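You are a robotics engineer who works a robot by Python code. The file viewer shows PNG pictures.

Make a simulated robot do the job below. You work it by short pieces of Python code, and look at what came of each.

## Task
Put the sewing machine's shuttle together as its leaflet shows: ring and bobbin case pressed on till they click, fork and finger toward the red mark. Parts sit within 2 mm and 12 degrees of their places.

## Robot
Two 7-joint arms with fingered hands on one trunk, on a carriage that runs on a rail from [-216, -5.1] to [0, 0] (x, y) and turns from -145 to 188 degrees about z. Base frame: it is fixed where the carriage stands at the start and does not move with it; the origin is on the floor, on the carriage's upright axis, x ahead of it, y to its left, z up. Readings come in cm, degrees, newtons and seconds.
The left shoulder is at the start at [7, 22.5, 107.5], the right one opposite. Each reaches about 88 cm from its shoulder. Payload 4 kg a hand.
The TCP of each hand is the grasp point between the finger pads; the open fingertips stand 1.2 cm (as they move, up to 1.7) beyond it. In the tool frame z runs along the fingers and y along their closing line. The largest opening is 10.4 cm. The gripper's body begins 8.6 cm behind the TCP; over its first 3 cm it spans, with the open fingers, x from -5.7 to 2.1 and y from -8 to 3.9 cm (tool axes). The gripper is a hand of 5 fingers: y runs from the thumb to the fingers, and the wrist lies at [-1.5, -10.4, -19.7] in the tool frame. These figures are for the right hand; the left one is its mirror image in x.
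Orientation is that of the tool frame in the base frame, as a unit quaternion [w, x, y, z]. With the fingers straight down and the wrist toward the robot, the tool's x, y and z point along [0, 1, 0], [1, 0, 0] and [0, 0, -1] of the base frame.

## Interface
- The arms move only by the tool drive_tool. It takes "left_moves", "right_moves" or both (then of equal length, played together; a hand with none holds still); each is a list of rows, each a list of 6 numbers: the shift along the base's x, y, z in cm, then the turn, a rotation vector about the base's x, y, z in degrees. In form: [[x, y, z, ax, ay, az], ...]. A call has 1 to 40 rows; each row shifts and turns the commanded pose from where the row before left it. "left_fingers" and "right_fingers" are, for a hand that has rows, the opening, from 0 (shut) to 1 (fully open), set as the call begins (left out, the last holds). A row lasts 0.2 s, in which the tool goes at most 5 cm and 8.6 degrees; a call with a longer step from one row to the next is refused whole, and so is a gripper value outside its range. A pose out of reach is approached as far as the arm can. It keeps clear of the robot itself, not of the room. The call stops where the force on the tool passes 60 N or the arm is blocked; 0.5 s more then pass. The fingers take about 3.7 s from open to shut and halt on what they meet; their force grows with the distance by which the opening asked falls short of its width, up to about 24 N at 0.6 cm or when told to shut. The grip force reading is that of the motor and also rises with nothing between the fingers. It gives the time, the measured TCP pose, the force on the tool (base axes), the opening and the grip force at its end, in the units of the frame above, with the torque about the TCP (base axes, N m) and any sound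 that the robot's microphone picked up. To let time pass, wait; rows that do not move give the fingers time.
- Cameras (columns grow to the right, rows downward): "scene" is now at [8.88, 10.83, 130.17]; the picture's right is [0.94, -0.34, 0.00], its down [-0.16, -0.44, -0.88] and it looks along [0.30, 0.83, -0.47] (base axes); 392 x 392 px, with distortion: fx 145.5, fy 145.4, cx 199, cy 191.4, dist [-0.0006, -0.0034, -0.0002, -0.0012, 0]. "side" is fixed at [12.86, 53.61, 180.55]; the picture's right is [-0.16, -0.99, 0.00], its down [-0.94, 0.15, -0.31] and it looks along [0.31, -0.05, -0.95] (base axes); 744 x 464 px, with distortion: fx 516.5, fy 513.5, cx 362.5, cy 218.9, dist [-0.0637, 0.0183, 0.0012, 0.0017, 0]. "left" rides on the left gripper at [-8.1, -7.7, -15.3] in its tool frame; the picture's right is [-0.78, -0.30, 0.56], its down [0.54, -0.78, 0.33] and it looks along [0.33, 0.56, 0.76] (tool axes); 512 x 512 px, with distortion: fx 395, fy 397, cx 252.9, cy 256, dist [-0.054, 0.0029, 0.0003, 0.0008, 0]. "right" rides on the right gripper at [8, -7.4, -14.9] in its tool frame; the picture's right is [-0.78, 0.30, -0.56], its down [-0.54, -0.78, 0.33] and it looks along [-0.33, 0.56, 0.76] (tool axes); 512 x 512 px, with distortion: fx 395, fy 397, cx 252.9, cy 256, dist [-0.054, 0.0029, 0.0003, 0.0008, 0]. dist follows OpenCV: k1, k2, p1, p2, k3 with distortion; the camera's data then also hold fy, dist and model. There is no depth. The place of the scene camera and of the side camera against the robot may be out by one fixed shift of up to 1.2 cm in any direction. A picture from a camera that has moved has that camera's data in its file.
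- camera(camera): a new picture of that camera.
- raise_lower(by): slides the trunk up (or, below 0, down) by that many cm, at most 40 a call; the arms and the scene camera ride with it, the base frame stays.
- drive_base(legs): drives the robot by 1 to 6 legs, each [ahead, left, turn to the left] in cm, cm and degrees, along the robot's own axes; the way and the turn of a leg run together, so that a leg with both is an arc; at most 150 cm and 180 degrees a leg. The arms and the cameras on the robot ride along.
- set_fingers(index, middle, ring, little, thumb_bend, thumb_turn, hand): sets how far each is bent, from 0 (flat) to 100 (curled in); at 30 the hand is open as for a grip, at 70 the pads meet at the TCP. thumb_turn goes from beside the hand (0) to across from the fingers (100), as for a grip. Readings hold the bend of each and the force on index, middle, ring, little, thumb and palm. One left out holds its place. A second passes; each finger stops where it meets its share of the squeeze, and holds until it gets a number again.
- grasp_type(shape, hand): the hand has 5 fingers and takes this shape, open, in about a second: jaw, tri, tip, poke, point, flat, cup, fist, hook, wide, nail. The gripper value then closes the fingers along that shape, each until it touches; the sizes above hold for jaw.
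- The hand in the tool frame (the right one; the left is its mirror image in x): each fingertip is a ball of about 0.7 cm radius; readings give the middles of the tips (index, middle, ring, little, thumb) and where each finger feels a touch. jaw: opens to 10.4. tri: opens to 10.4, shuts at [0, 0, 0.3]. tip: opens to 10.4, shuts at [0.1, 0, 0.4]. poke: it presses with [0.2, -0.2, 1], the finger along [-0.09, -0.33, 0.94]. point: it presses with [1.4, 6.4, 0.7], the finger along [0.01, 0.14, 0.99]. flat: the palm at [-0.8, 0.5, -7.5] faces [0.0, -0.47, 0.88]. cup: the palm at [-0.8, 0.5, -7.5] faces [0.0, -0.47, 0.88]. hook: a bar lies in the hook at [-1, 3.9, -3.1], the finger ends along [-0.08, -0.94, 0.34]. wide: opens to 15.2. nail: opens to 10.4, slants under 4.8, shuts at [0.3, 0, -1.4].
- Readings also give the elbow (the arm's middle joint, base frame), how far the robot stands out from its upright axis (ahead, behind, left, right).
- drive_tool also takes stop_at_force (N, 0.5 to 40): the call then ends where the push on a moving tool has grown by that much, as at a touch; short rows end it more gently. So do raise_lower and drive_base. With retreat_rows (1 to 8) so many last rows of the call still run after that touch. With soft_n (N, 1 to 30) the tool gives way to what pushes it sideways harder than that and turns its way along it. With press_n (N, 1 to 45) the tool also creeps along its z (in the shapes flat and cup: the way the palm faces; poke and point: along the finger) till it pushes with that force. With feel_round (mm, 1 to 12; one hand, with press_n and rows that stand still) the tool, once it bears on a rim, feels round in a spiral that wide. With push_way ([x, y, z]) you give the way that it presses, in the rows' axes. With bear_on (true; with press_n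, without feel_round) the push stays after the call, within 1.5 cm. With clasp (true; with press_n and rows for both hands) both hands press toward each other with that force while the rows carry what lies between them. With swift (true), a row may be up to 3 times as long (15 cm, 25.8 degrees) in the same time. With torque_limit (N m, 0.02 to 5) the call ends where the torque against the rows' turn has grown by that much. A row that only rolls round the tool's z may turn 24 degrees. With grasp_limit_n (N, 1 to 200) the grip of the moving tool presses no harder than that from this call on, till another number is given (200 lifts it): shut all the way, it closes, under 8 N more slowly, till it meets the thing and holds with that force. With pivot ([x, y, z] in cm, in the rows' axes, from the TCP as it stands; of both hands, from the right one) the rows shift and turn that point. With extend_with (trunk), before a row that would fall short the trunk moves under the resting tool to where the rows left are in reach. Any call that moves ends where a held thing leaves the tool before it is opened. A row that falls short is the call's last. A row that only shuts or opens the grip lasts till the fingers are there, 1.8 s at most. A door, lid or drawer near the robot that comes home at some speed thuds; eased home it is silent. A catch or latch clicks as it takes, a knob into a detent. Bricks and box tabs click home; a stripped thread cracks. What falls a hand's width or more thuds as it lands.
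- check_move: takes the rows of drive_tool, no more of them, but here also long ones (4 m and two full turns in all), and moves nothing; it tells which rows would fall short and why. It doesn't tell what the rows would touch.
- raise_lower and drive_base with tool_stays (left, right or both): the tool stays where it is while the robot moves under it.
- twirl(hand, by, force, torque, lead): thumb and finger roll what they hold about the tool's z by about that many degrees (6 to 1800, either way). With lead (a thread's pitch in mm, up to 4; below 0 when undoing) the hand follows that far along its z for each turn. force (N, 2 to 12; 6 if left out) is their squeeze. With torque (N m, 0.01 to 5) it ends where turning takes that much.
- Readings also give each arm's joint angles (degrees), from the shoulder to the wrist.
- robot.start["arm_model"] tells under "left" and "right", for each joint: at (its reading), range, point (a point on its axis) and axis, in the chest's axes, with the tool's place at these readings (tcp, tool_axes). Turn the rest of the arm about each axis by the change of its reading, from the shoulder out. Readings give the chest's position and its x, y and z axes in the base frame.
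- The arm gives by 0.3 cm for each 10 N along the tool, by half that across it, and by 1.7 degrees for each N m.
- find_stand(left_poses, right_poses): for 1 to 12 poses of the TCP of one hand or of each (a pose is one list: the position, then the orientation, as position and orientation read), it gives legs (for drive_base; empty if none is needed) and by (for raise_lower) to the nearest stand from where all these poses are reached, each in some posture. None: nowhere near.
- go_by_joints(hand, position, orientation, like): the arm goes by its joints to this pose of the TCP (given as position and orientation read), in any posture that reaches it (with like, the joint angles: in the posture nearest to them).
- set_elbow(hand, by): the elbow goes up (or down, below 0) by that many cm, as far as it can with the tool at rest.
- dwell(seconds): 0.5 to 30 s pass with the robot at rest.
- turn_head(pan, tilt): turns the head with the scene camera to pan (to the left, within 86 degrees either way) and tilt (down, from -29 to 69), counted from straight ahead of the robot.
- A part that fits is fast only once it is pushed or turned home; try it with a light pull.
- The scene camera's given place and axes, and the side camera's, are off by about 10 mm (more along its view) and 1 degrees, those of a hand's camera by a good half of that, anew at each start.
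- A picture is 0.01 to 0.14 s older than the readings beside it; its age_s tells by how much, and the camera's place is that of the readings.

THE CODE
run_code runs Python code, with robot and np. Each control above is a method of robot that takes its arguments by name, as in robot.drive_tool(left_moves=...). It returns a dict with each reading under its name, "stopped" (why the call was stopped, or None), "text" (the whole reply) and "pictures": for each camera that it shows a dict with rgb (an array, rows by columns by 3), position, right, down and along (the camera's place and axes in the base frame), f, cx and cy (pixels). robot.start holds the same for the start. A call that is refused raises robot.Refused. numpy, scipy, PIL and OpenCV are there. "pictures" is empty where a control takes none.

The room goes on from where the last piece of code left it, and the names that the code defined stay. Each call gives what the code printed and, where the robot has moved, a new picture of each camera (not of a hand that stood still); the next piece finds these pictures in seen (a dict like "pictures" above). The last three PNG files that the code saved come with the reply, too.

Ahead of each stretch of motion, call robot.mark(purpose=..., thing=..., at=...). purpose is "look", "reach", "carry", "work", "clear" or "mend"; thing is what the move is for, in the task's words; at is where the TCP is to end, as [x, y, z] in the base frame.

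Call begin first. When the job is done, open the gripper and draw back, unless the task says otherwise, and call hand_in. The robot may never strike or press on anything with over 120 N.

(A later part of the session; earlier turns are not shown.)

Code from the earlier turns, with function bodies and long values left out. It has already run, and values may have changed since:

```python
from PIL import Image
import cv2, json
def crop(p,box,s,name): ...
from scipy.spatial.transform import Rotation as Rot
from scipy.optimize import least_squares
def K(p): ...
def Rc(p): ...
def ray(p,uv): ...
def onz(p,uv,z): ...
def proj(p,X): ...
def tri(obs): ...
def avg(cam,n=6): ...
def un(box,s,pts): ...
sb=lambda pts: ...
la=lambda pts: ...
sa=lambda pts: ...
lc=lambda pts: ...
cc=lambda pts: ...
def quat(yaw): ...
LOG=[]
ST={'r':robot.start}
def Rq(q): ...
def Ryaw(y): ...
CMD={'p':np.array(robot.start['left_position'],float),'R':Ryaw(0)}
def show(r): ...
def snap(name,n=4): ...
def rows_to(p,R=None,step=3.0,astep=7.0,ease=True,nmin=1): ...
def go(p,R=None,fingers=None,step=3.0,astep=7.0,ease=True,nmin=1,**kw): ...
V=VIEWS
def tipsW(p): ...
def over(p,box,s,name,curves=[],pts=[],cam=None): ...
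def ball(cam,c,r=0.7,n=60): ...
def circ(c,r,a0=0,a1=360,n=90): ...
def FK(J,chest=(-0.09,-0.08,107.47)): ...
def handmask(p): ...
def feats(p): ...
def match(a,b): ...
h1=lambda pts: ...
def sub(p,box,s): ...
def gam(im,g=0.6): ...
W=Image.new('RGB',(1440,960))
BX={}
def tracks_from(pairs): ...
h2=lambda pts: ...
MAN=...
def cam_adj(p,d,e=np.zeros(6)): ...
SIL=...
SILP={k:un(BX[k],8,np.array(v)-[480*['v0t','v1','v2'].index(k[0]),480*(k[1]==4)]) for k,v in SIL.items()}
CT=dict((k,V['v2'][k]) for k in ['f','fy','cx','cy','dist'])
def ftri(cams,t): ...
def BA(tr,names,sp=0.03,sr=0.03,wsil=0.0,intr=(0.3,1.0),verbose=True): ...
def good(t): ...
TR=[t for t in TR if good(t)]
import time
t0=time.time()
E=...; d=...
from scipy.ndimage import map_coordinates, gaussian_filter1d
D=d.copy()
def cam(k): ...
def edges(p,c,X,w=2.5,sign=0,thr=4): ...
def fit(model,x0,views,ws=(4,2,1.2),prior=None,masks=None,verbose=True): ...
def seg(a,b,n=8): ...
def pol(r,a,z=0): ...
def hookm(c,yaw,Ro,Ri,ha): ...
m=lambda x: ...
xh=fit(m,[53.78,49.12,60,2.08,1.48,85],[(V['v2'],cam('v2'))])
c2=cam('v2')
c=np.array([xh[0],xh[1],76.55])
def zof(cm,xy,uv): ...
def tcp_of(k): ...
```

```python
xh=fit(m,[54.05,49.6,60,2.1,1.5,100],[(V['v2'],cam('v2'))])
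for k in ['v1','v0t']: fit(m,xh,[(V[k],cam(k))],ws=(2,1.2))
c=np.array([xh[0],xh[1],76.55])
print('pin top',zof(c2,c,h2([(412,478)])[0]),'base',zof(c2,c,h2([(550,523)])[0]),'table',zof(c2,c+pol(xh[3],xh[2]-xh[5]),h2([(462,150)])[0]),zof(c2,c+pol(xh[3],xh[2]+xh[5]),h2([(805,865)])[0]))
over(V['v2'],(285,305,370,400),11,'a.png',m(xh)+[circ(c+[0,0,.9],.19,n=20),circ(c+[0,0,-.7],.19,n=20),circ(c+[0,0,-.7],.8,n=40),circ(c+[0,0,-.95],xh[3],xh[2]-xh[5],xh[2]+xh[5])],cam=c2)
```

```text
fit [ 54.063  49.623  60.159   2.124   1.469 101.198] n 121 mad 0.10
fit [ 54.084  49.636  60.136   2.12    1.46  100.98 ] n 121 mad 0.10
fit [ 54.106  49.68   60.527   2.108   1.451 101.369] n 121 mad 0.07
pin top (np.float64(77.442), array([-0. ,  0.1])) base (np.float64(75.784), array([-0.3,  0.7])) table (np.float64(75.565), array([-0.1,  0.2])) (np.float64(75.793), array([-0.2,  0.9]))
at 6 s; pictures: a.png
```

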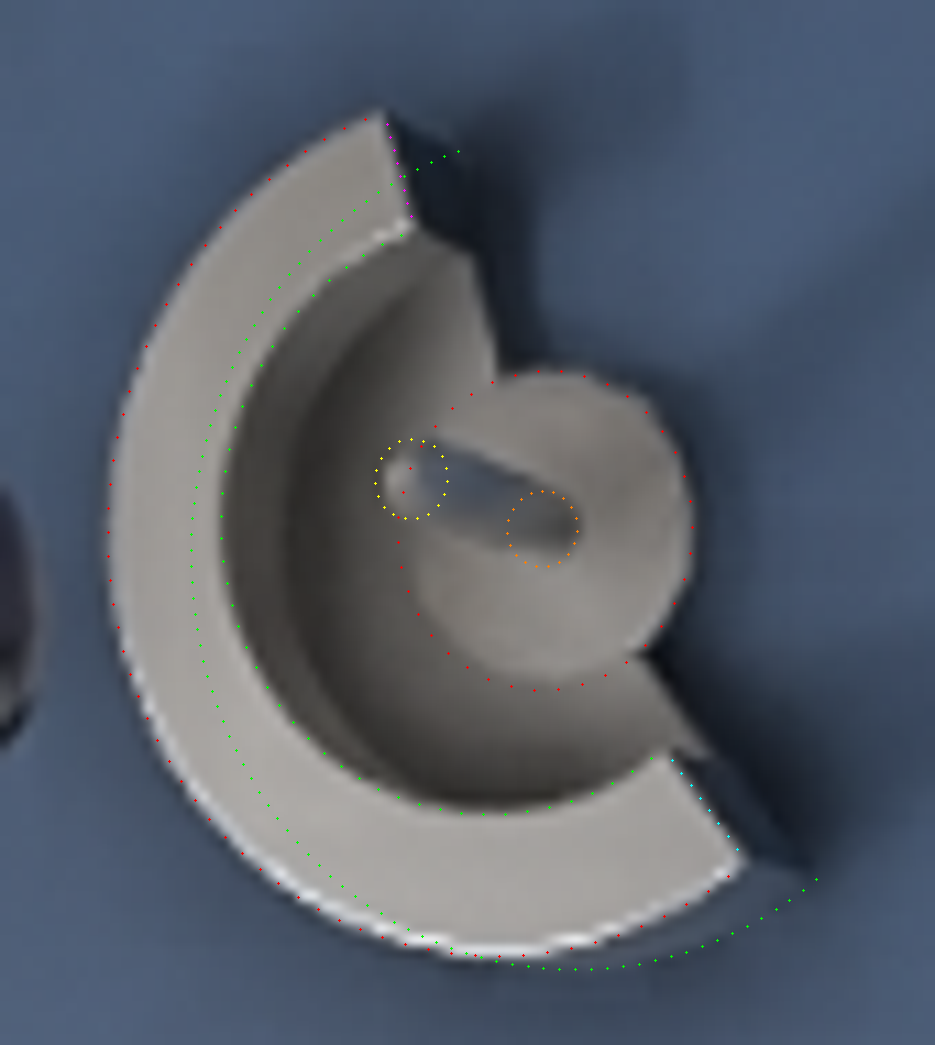

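```python
robot.mark(purpose='reach',thing='shuttle hook',at=[54.07,49.63,77.5])
off=np.array([0.26,-0.16,-0.14])
r=go(np.array([54.07,49.63,78.6])-off,Ryaw(-30),fingers=0.07,step=1.2)
p=snap('v3');T=tipsW(p)
def wcam(p,tcp=None):
    ct=cam_adj(CT,D);R=Rq(p['q']);c=dict(ct);c['position']=(p['tcp'] if tcp is None else tcp)+R.apply(ct['position'])
    for a in ['right','down','along']: c[a]=R.apply(ct[a])
    return c
print(tcp_of('v3')[0],FK(p['J'])[0])
c3=wcam(p)
over(p,(205,265,335,400),8,'a.png',m(xh)+[circ(c+[0,0,.9],.19,n=20),circ(c+[0,0,-.7],.8,n=40),ball(c3,T[0],.65),ball(c3,T[4],.75)],[T[0],T[4]],cam=c3)
```

```text
stopped: None | t 7.2 | pos [53.94, 49.77, 78.8] cmd [53.81 49.79 78.74] yaw -30.2 z [ 0.003 -0.001 -1.   ]
  F [0.8, -0.5, 0.0] T [0.0, 0.05, 0.0] w 0.8 gf 0.0 ff [0.1, 0.1, 0.1, 0.0, 0.0, 0.0]
  tips [[-0.34, 0.57, 0.27], [0.89, -0.33, -5.11], [2.57, -0.71, -5.86], [3.62, -0.83, -6.53], [-0.13, -0.48, 0.05]] bend [71.0, 95.0, 97.0, 98.0, 68.0, 100.0] J [-55.5, 106.2, 29.1, 82.9, 134.7, -34.7, -50.2]
  * left joints allow a turn about the tool's z of [30.0, -20.0]
[53.959 50.009 78.583] [53.963 49.661 78.862]
at 7 s; pictures: scene, left, side, a.png
```

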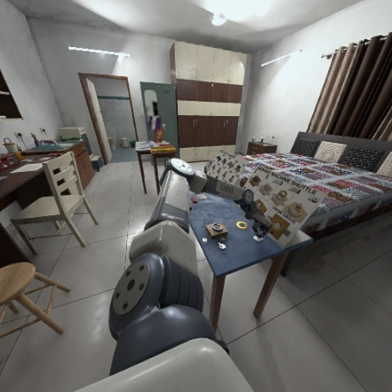

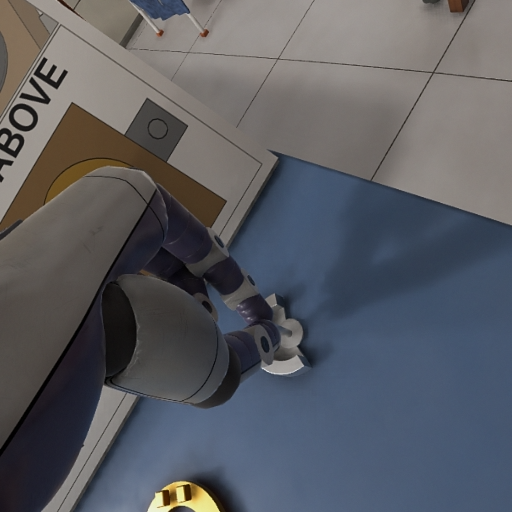

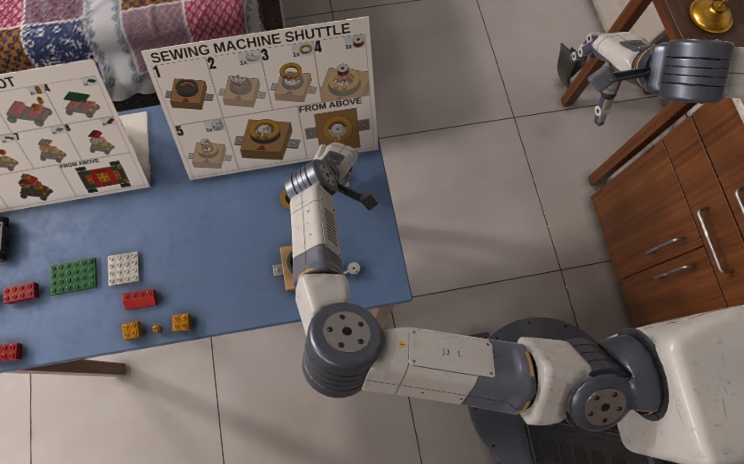

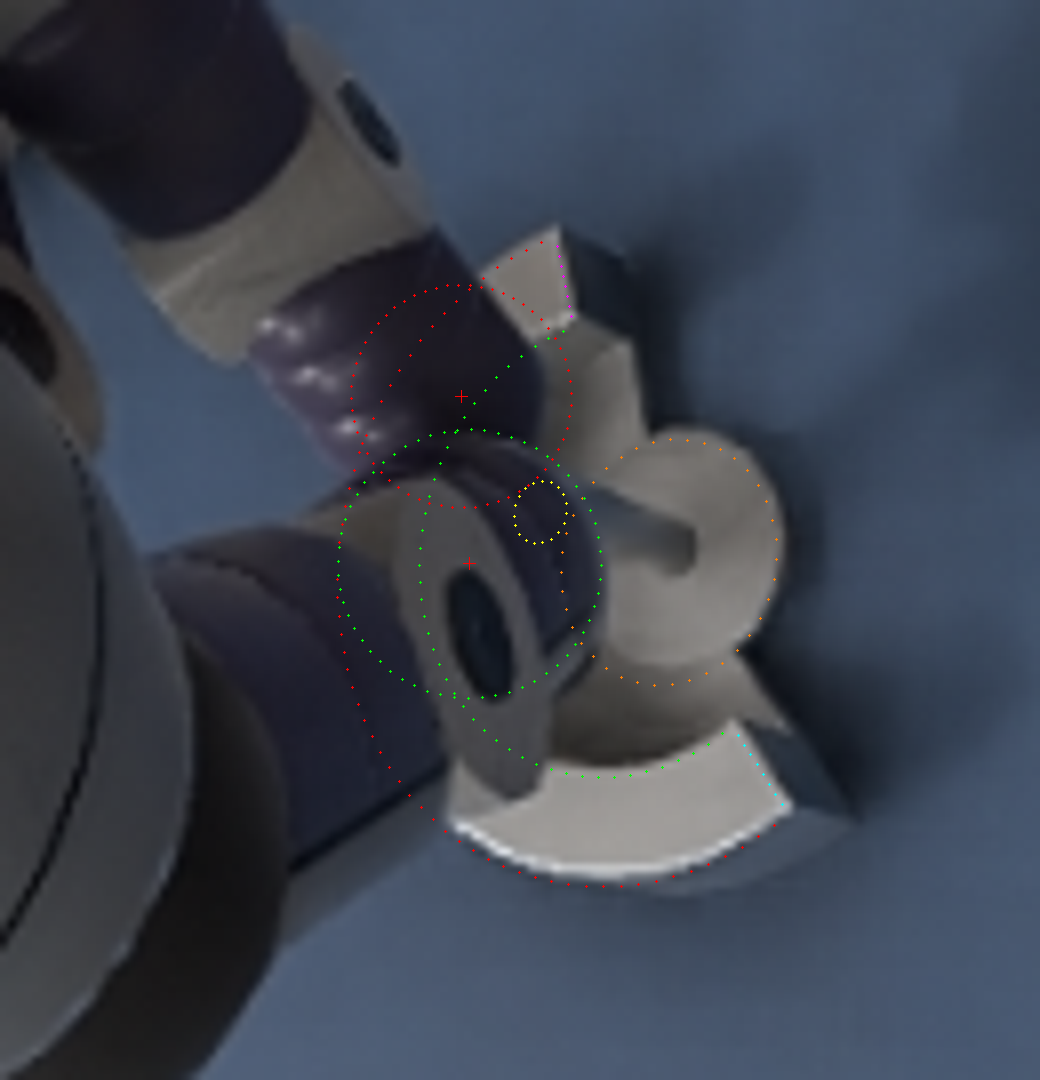

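```python
r=robot.dwell(seconds=0.5); show(r)
p=snap('v3b');T=tipsW(p);c3=wcam(p)
print(tcp_of('v3b')[0],FK(p['J'])[0])
gam(sub(p,(205,265,335,400),8),0.55).save('a.png')
```

```text
stopped: None | t 7.7 | pos [53.93, 49.77, 78.78] cmd [53.81 49.79 78.74] yaw -30.2 z [ 0.003 -0.001 -1.   ]
  F [0.3, 0.3, 0.7] T [0.02, 0.04, 0.01] w 0.69 gf 0.0 ff [0.0, 0.1, 0.0, 0.0, 0.0, 0.0]
  tips [[-0.08, 1.01, 0.36], [0.96, -0.3, -4.72], [2.51, -0.69, -5.62], [3.66, -0.79, -6.21], [0.01, -1.13, 0.22]] bend [67.0, 93.0, 95.0, 96.0, 68.0, 100.0] J [-55.6, 106.2, 29.1, 82.9, 134.6, -34.7, -50.2]
  * left_mean force [-0.19, 0.1, -0.62]
  * right_mean force [0.14, -0.16, 0.34]
[53.951 50.019 78.567] [53.909 49.685 78.77 ]
at 8 s; pictures: scene, side, a.png
```

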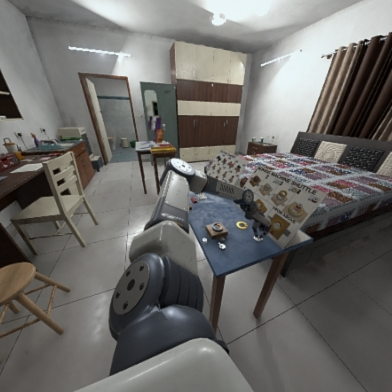

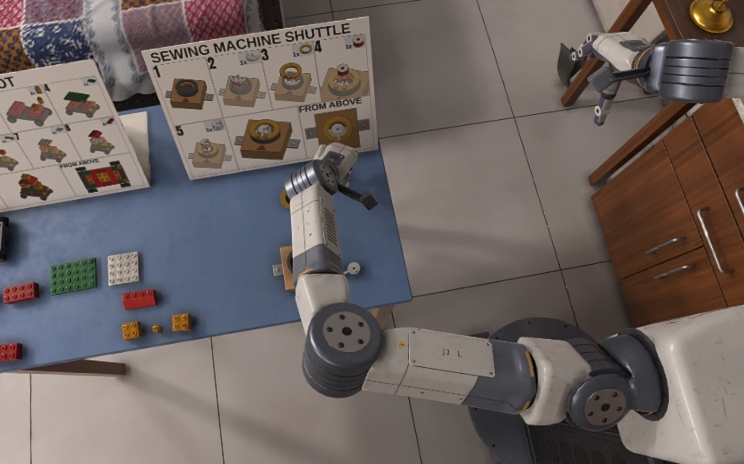

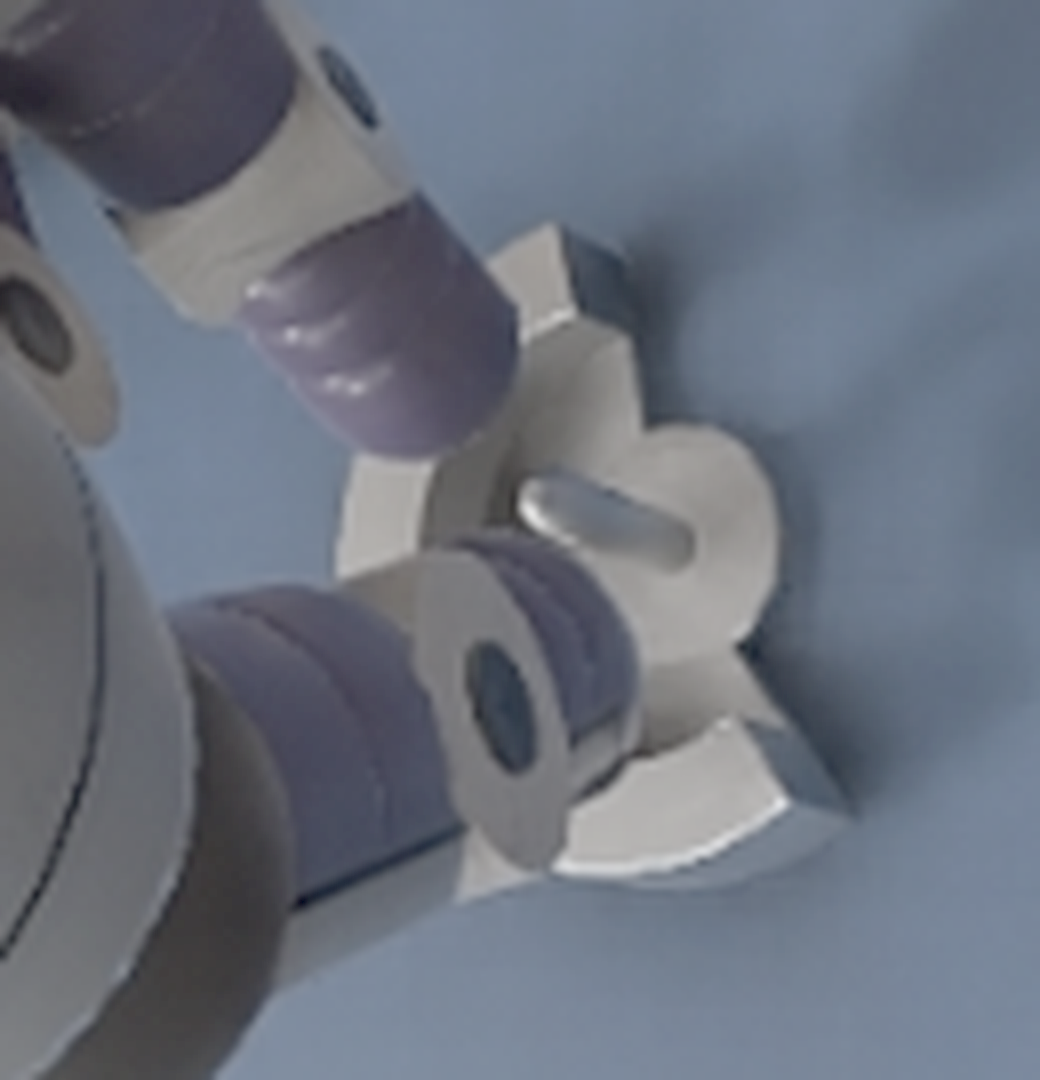

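```python
def polymask(box,s,polys):
    M=np.zeros((512,512),np.uint8)
    for P_ in polys: cv2.fillPoly(M,[np.round(un(box,s,P_)).astype(np.int32)],1)
    return lambda q:M[np.clip(np.round(q[:,1]).astype(int),0,511),np.clip(np.round(q[:,0]).astype(int),0,511)]==0
mk=polymask((205,265),8,[[(230,320),(420,180),(530,300),(530,390),(450,475),(340,470)],[(320,570),(480,515),(600,560),(655,680),(645,770),(570,880),(300,900)]])
x3=fit(m,xh,[(p,c3)],masks=[mk],ws=(2,1.2,1.2))
m3=lambda x:hookm(x[:3],x[3],xh[3],xh[4],xh[5])
x3b=fit(m3,[*x3[:2],76.55,60],[(p,c3)],masks=[mk],ws=(2,1.2,1.2))
print('in tool',Rq(p['q']).inv().apply(np.r_[x3[:2],76.55]-p['tcp']),Rq(p['q']).inv().apply(x3b[:3]-p['tcp']))
print('pin top',zof(c3,x3[:2],un((205,265),8,[(543,500)])[0]))
over(p,(205,265,335,400),8,'a.png',m(x3)+[circ(np.r_[x3[:2],77.45],.19,n=20),ball(c3,T[0],.65),ball(c3,T[4],.75)],[T[0],T[4]],cam=c3)
```

```text
fit [ 54.078  49.548  60.17    2.137   1.47  100.961] n 47 mad 0.11
fit [54.025 49.54  76.646 60.195] n 48 mad 0.11
in tool [-0.119  0.234  2.231] [-0.153  0.192  2.135]
pin top (np.float64(77.433), array([ 0. , -0.1]))
at 8 s; pictures: a.png
```

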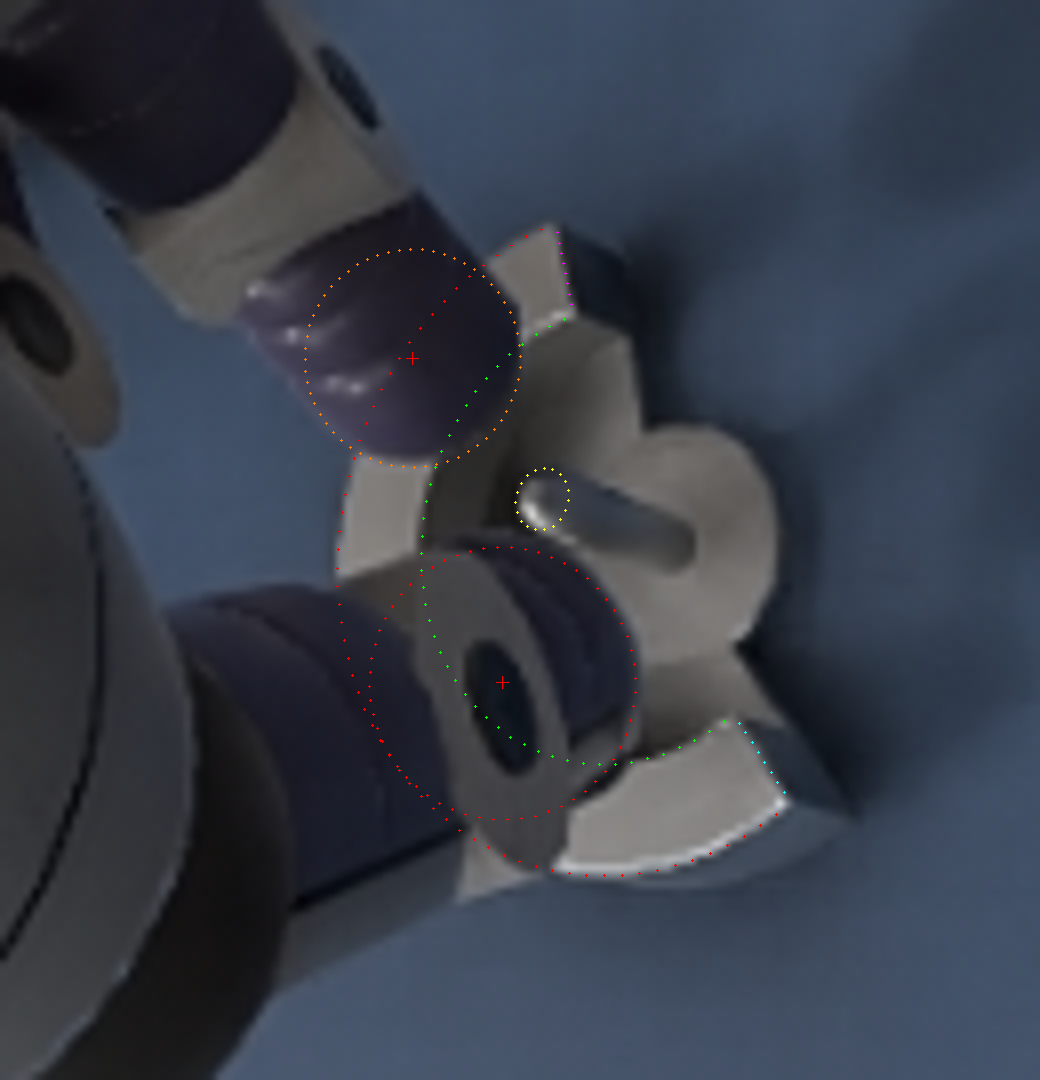

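```python
def drive(rows,fingers=None,**kw):
    rows=[list(map(float,list(x)+[0]*(6-len(x)))) for x in rows]
    if fingers is not None: kw['left_fingers']=fingers
    p_before=np.array(ST['r']['left_position'])
    r=robot.drive_tool(left_moves=rows,**kw)
    if r['stopped'] is None and 'press_n' not in kw:
        for x in rows:
            CMD['p']=CMD['p']+x[:3];CMD['R']=Rot.from_rotvec(np.radians(x[3:]))*CMD['R']
    else: CMD['p']=CMD['p']+np.array(r['left_position'])-p_before
    show(r);LOG.append(r);return r
r=drive([[0.07,-0.09,-0.1],[0.06,-0.09,-0.15],[0,0,-0.2],[0,0,-0.2],[0,0,-0.15]]+[[0,0,-0.06]]*14,stop_at_force=2)
p=snap('v4');T=tipsW(p);c4=wcam(p)
print(tcp_of('v4')[0],FK(p['J'])[0])
over(p,(195,255,325,390),8,'a.png',m(x3)+[circ(np.r_[x3[:2],77.45],.19,n=20),ball(c4,T[0],.65),ball(c4,T[4],.75)],[T[0],T[4]],cam=c4)
```

```text
stopped: stopped in row 8 (left hand): the force on the tool changed by as much as was asked; the commanded pose now lies on the row's line, as far along as the tool got | t 9.8 | pos [54.04, 49.59, 77.9] cmd [53.92 49.61 77.86] yaw -30.2 z [ 0.003 -0.001 -1.   ]
  F [0.1, 0.7, 0.3] T [-0.01, 0.03, 0.01] w 0.89 gf 0.0 ff [0.8, 0.0, 0.0, 0.0, 0.9, 0.1]
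  tips [[-0.08, 1.01, 0.36], [0.96, -0.3, -4.72], [2.51, -0.69, -5.62], [3.66, -0.79, -6.21], [0.01, -1.13, 0.22]] bend [68.0, 93.0, 95.0, 96.0, 67.0, 100.0] J [-57.5, 106.7, 29.7, 82.8, 135.6, -33.4, -51.0]
  * left_touch [[-0.38, 1.39, 1.02], None, None, None, [-0.37, -1.46, 0.99]]
  * left joints allow a turn about the tool's z of [30.0, -40.0]
  * stopped in row 8 (left hand) the force on the tool changed by as much as was asked; the commanded pose now lies on the row's line, as far along as the tool got
[54.064 49.592 77.96 ] [54.008 49.407 77.976]
at 10 s; pictures: scene, left, side, a.png
```

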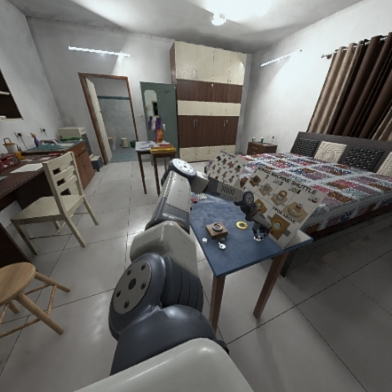

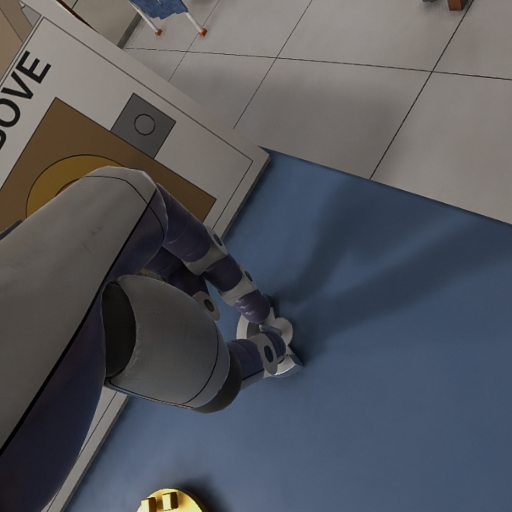

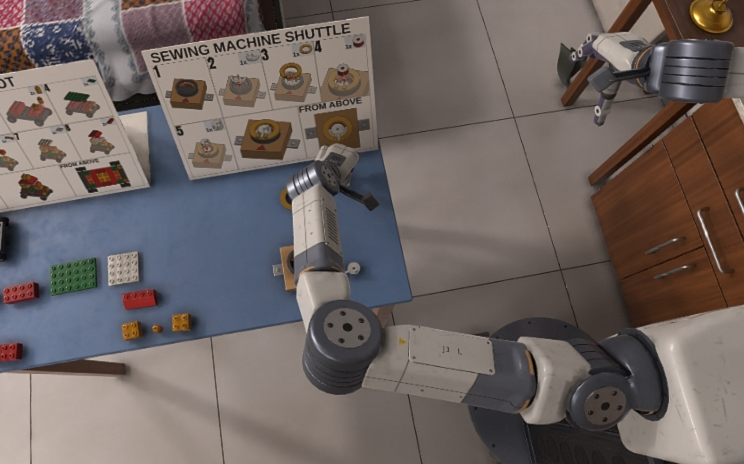

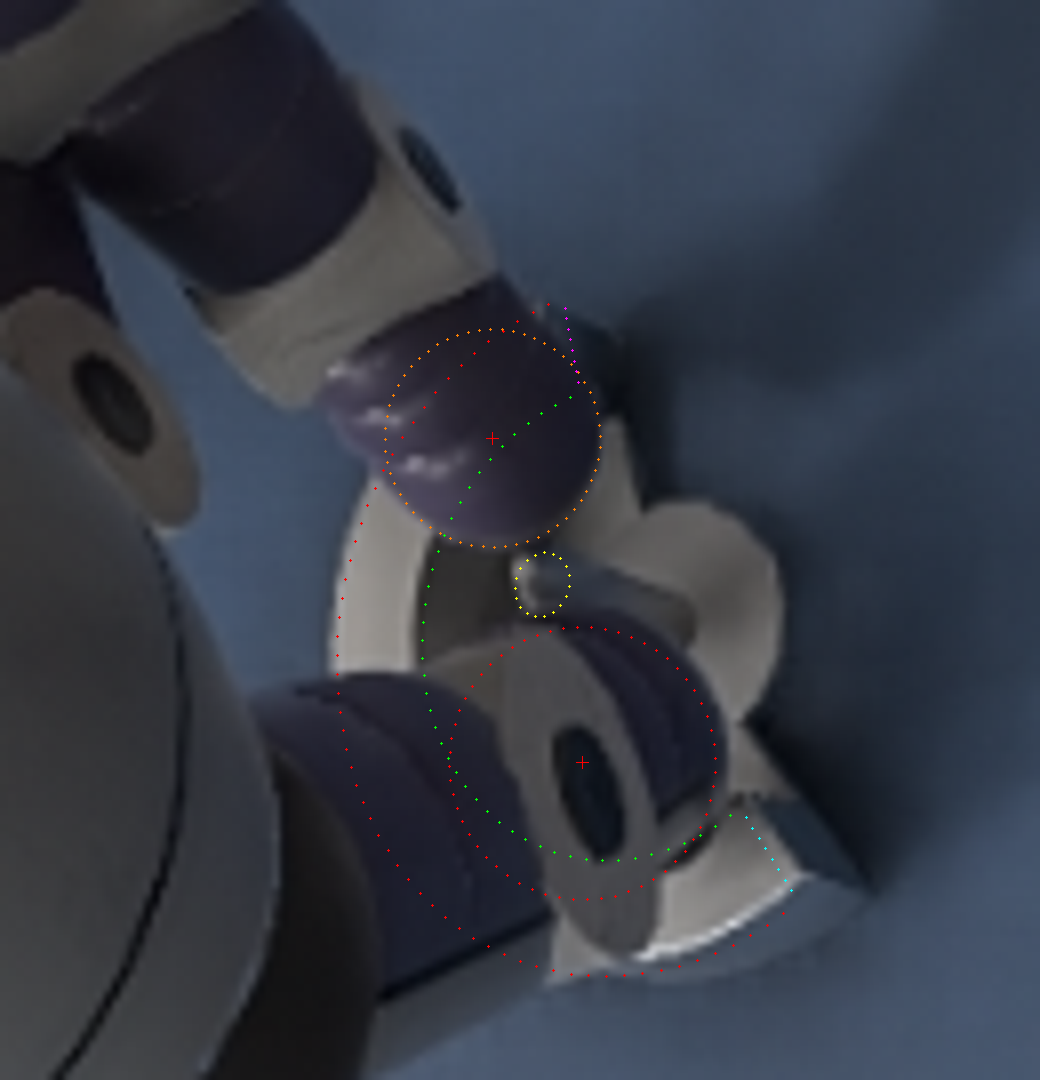

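```python
ct=cam_adj(CT,D)
FL=np.array([[0,1,0],[1,0,0],[0,0,-1.]])   # part frame (z up, x along tool y) -> tool frame
def place(curves,t,rv): 
    R=Rot.from_rotvec(np.radians([rv[0],rv[1],0])).as_matrix()@FL@Rot.from_euler('z',rv[2],degrees=True).as_matrix()
    return [np.array(X)@R.T+np.array(t) for X in curves]
HK=hookm([0,0,0],0,2.094,1.442,101)
mk=polymask((195,255),8,[[(310,400),(500,260),(620,380),(610,480),(520,560),(360,490)],[(240,680),(520,600),(660,600),(745,720),(740,830),(660,960),(300,1000)]])
def pinm(z0=-0.6,z1=0.7,r=0.18,az=None):
    return [seg(pol(r,az+s*90,z0),pol(r,az+s*90,z1),12) for s in (1,-1)]
mt=lambda x:place(HK+[circ([0,0,-.72],.77,110,190,16)],[x[0],x[1],1.0],[0,0,x[2]])
x4=fit(mt,[-0.2,-0.1,93],[(p,ct)],masks=[mk],ws=(2.5,1.5,1.2))
over(p,(195,255,325,390),8,'a.png',mt(x4)+place([circ([0,0,.88],.18,n=20)],[*x4[:2],1.0],[0,0,x4[2]]),[[-0.38, 1.39, 1.02],[-0.37, -1.46, 0.99]],cam=ct)
print(place([[pol(1.45,100),pol(1.45,-100)]],[*x4[:2],1.0],[0,0,x4[2]]))
```

```text
fit [-0.152 -0.031 93.658] n 45 mad 0.11
[array([[-0.494, -1.44 ,  1.   ],
       [-0.312,  1.41 ,  1.   ]])]
at 10 s; pictures: a.png
```

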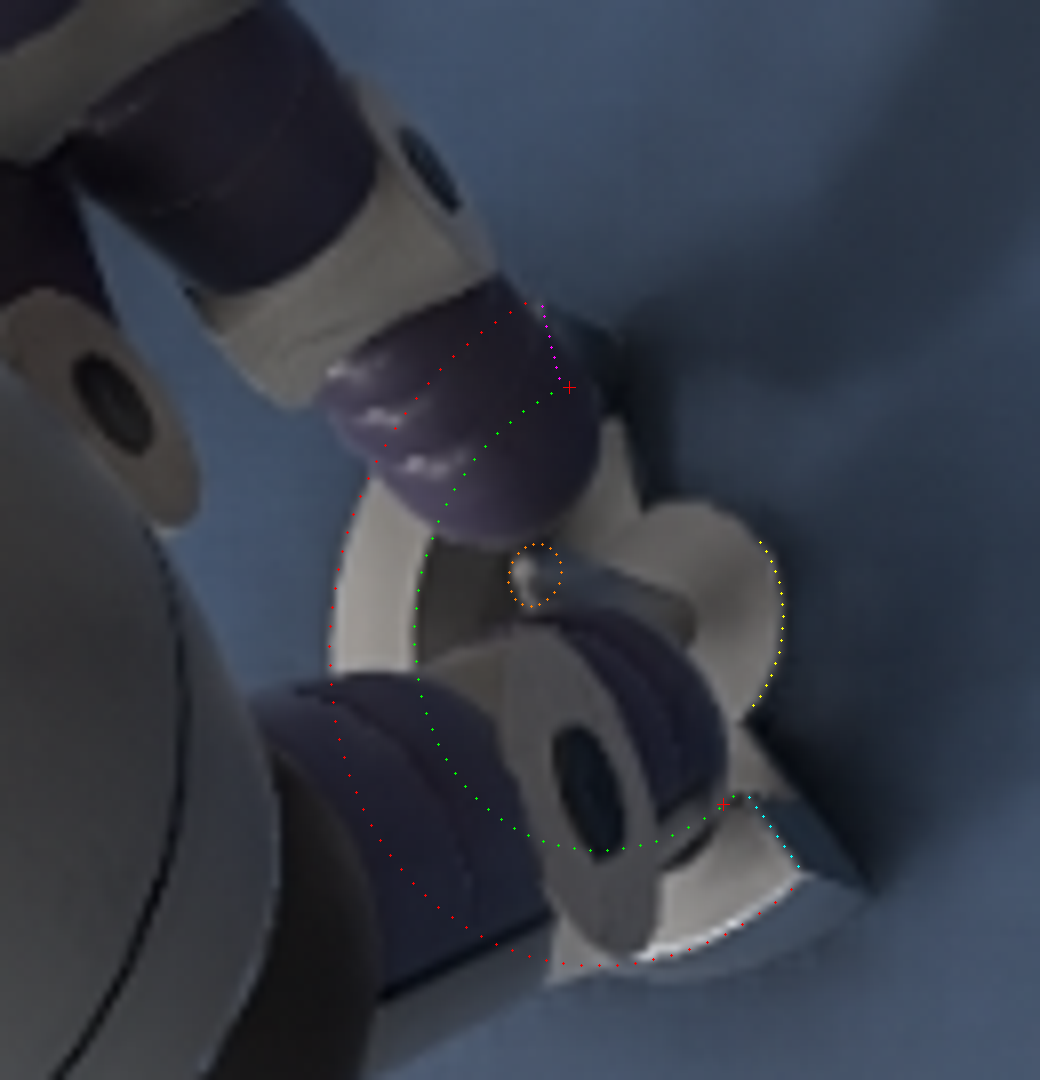

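```python
r=drive([[-0.02,-0.03,-0.1],[-0.01,-0.02,-0.08],[0,0,-0.03],[0,0,0],[0,0,0]],fingers=0,grasp_limit_n=7.5)
p=snap('v5')
over(p,(195,255,325,390),8,'a.png',mt(x4)+[ball(ct,p['tips'][0],.65),ball(ct,p['tips'][4],.75)],[t for t in r.get('left_touch',[]) if t],cam=ct)
```

```text
stopped: None | t 11.4 | pos [53.96, 49.46, 77.75] cmd [53.89 49.56 77.65] yaw -30.2 z [ 0.003 -0.001 -1.   ]
  F [-0.7, -0.7, 0.5] T [-0.03, 0.01, 0.04] w 0.0 gf 3.4 ff [0.1, 0.0, 0.0, 0.0, 0.0, 0.0]
  tips [[-0.17, 0.35, 0.37], [0.96, -0.41, -5.34], [2.45, -0.59, -6.13], [3.64, -0.69, -6.72], [-0.02, -0.65, 0.15]] bend [70.0, 98.0, 99.0, 100.0, 71.0, 100.0] J [-57.5, 106.5, 29.6, 82.9, 135.5, -33.4, -51.0]
  * left_mean force [0.04, 0.4, 0.23]
  * right_mean force [-0.03, 0.11, 0.17]
  * left joints allow a turn about the tool's z of [30.0, -40.0]
at 11 s; pictures: scene, left, side, a.png
```

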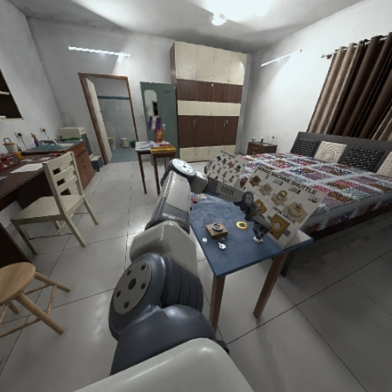

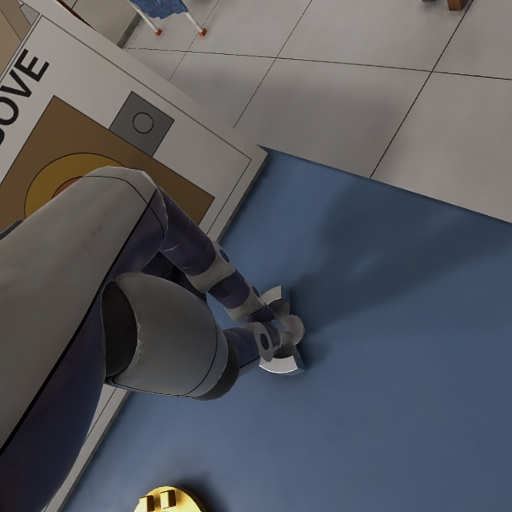

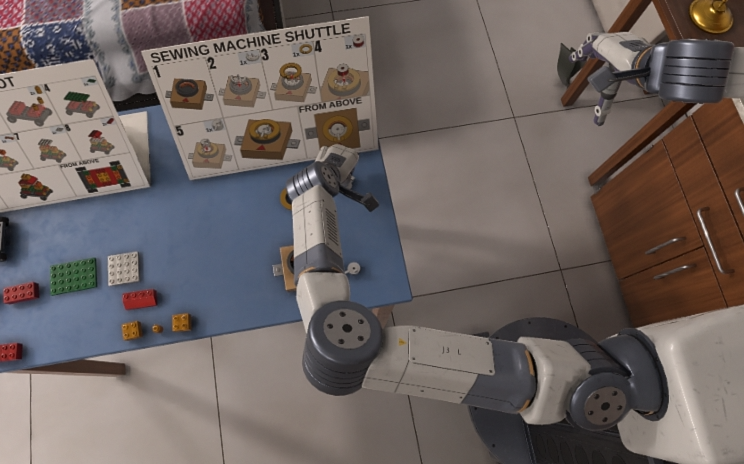

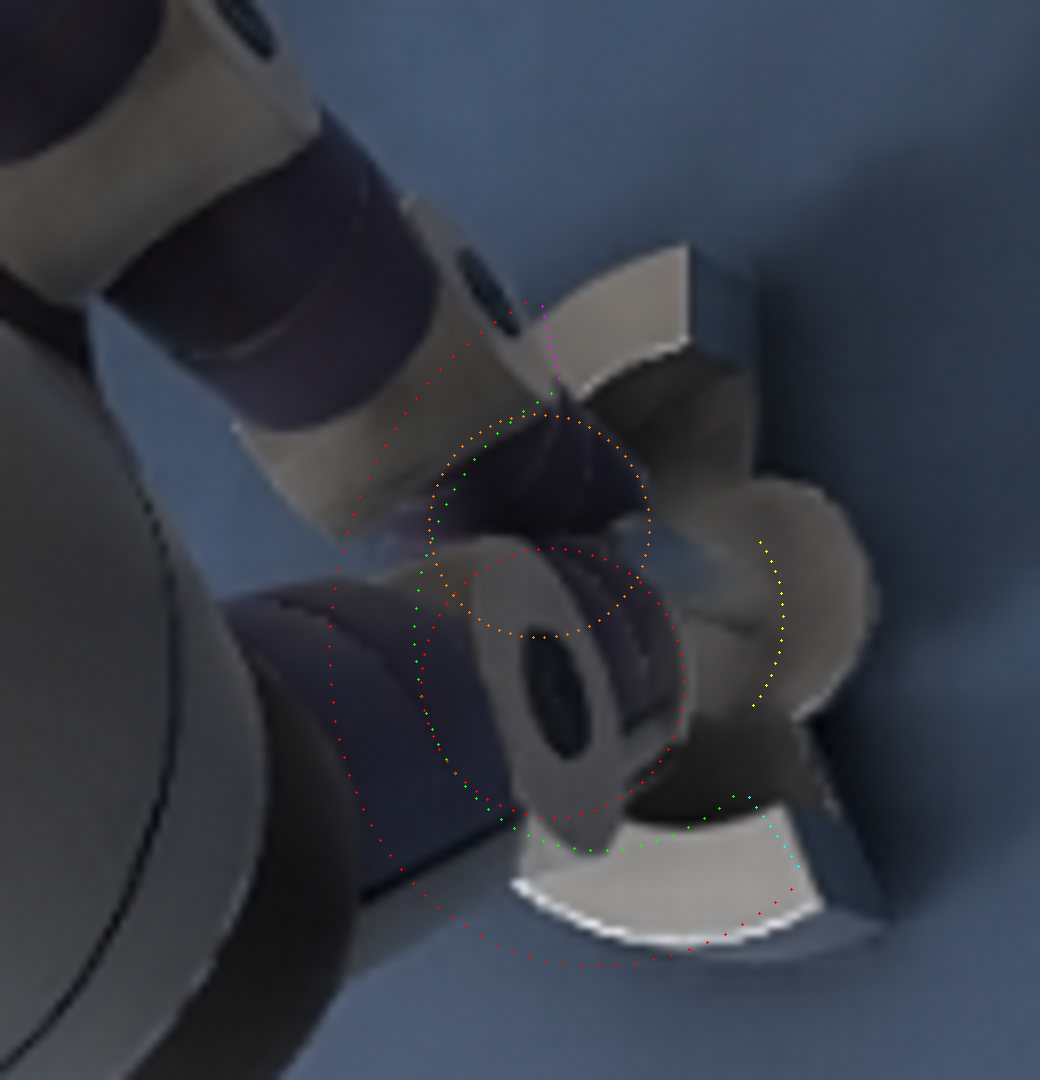

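```python
mk=polymask((195,255),8,[[(220,400),(420,180),(580,370),(670,470),(710,640),(700,750),(620,830),(500,880),(200,1000)]])
print(onz(ct,un((195,255),8,[(688,243),(688,345),(783,805),(823,905)]),0.85))
mt=lambda x:place(HK+[circ([0,0,-.72],.77,110,250,24)],[x[0],x[1],0.85],[0,0,x[2]])
x5=fit(mt,[-0.88,-0.18,76],[(p,ct)],masks=[mk],ws=(3,1.5,1.2))
over(p,(195,255,325,390),8,'a.png',mt(x5),cam=ct)
hookW=p['tcp']+Rq(p['q']).apply([x5[0],x5[1],0.85]); hookYaw=x5[2]-30.2; print(hookW,hookYaw)
tg=hookW+pol(0.9,hookYaw)+[0,0,4]
print(robot.check_move(left_moves=[[0,0,2,0,0,0],list(tg-CMD['p']-[0,0,2])+[0,0,hookYaw+30],[0,0,-3.7,0,0,0],[0,0,7,0,0,0],[36.2-tg[0],61.5-tg[1],0,0,0,180-hookYaw],[0,0,-3,0,0,0]])['text'])
```

```text
[[-1.541  1.694  0.85 ]
 [-1.289  1.099  0.85 ]
 [-0.776 -1.69   0.85 ]
 [-0.782 -2.3    0.85 ]]
fit [-0.773 -0.233 79.234] n 79 mad 0.20
[53.373 48.908 76.899] 49.03399898862108
every row is in reach
left fingertips at the last pose, as now bent (base frame): [[36.0, 61.6, 80.9], [36.7, 60.6, 86.7], [36.9, 59.0, 87.5], [37.0, 57.9, 88.0], [36.9, 61.4, 81.1]]
at 11 s; pictures: scene, side, a.png
```

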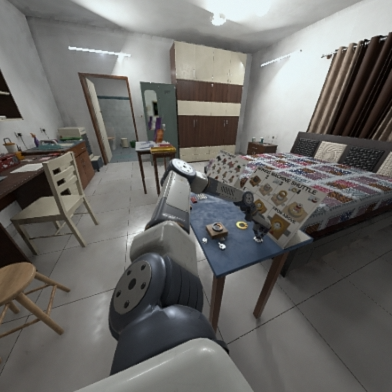

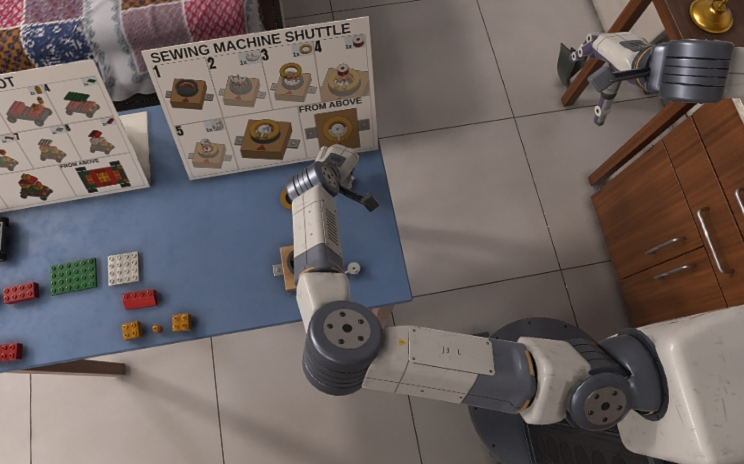

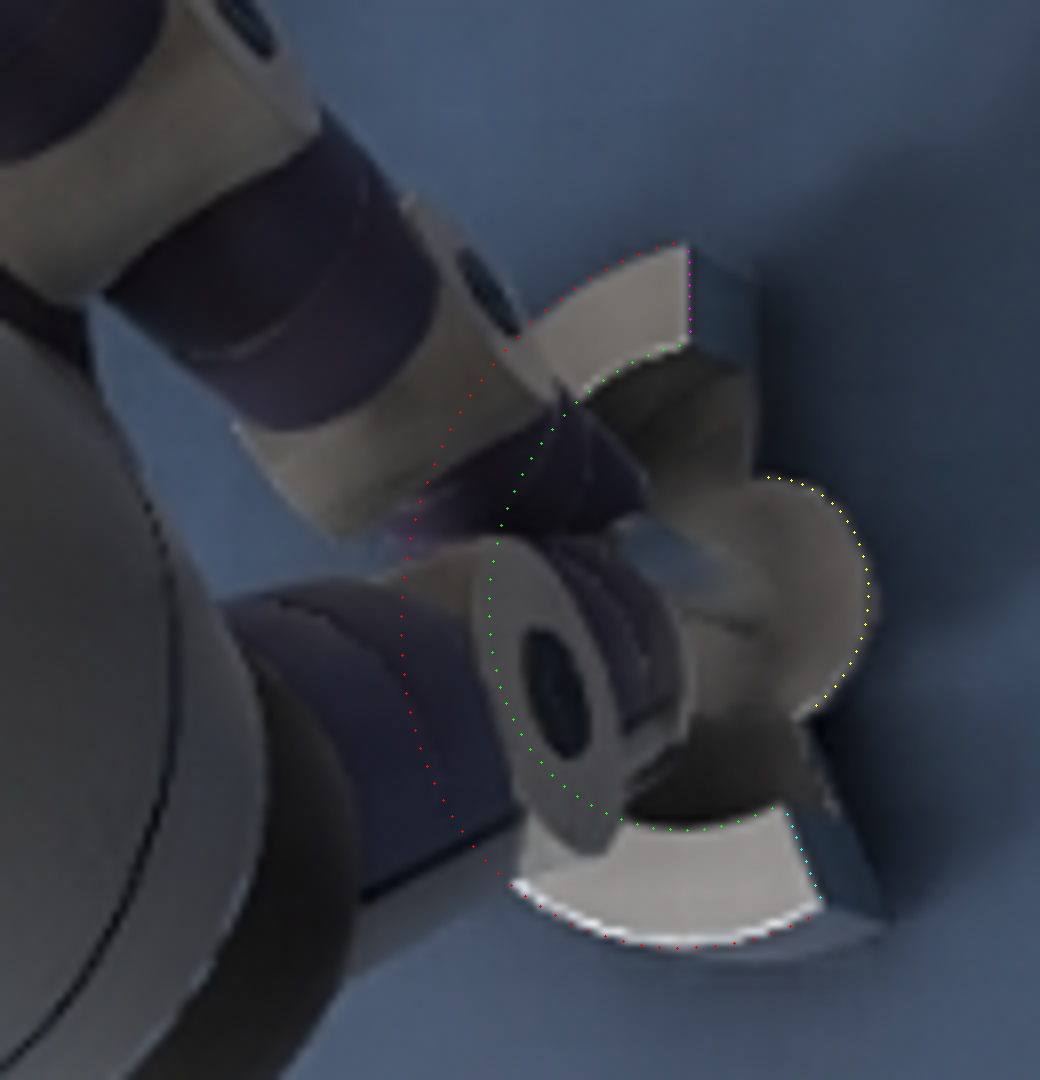

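```python
from scipy.interpolate import PchipInterpolator
def path(wps,n,fingers=None,**kw):
    """wps: list of (t in 0..1, xyz, yaw); smooth rows through them"""
    R0=CMD['R'].as_matrix(); y0=CMD.get('yaw',np.degrees(np.arctan2(R0[1,1],R0[0,1])))
    ya=np.degrees(np.arctan2(R0[1,1],R0[0,1])); y0=y0+(ya-y0+180)%360-180
    ts=[0]+[w[0] for w in wps]; Q=np.array([np.r_[CMD['p'],y0]]+[np.r_[w[1],w[2]] for w in wps])
    f=PchipInterpolator([-1]+ts+[2],np.vstack([Q[0],Q,Q[-1]]))
    q=f(np.linspace(0,1,n+1)); dq=np.diff(q,axis=0)
    tilt=(CMD['R']*Ryaw(y0).inv()).as_rotvec()
    Rs=[Rot.from_rotvec(tilt*(1-i/n))*Ryaw(q[i,3]) for i in range(n+1)]
    rows=[list(dq[i,:3])+list(np.degrees((Rs[i+1]*Rs[i].inv()).as_rotvec())) for i in range(n)]
    print('max step',np.linalg.norm(dq[:,:3],axis=1).max().round(2),np.abs(dq[:,3]).max().round(1))
    CMD['yaw']=wps[-1][2]
    return drive(rows,fingers,**kw)
robot.mark(purpose='mend',thing='shuttle hook',at=[53.96,49.59,77.3])
g=hookW+pol(0.9,hookYaw)
r=path([(0.25,CMD['p']+[0.03,0.05,1.8],-30),(1,[g[0]-0.1,g[1],81],49)],18)
snap('v6')
r=robot.grasp_type(shape='tri',hand='left');show(r)
p=snap('v7');c7=wcam(p)
mw=lambda x:hookm([x[0],x[1],76.9],x[2],2.094,1.442,101)
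over(p,(180,200,400,500),4,'a.png',mw([*hookW[:2],49]),cam=c7)
```

```text
max step 0.55 8.7
stopped: None | t 15.7 | pos [54.0, 49.45, 81.01] cmd [53.863 49.587 81.   ] yaw 48.9 z [ 0.001  0.004 -1.   ]
  F [1.0, -0.2, -0.2] T [-0.01, -0.01, 0.02] w 0.0 gf 3.0 ff [0.1, 0.0, 0.0, 0.2, 0.0, 0.0]
  tips [[-0.23, 0.22, 0.37], [0.87, -0.36, -4.74], [2.52, -0.68, -5.65], [3.6, -0.81, -6.22], [0.26, -0.95, 0.24]] bend [70.0, 93.0, 95.0, 96.0, 70.0, 100.0] J [-44.9, 120.7, 16.2, 102.7, 60.9, -52.7, 100.8]
  * left joints allow a turn about the tool's z of [40.0, -90.0]
stopped: None | t 17.1 | pos [54.0, 49.47, 80.99] cmd [53.863 49.587 81.   ] yaw 48.9 z [ 0.001  0.004 -1.   ]
  F [0.6, 0.2, 0.1] T [0.01, 0.01, 0.02] w 10.23 gf 0.0 ff [0.0, 0.0, 0.0, 0.0, 0.0, 0.0]
  tips [[-0.85, 5.55, 0.41], [0.87, 5.59, 0.4], [2.52, -0.68, -5.65], [3.6, -0.81, -6.22], [-0.05, -5.88, 0.18]] bend [32.0, 32.0, 95.0, 96.0, 30.0, 98.0] J [-44.9, 120.7, 16.2, 102.6, 60.9, -52.7, 100.7]
at 17 s; pictures: scene, left, side, a.png
```

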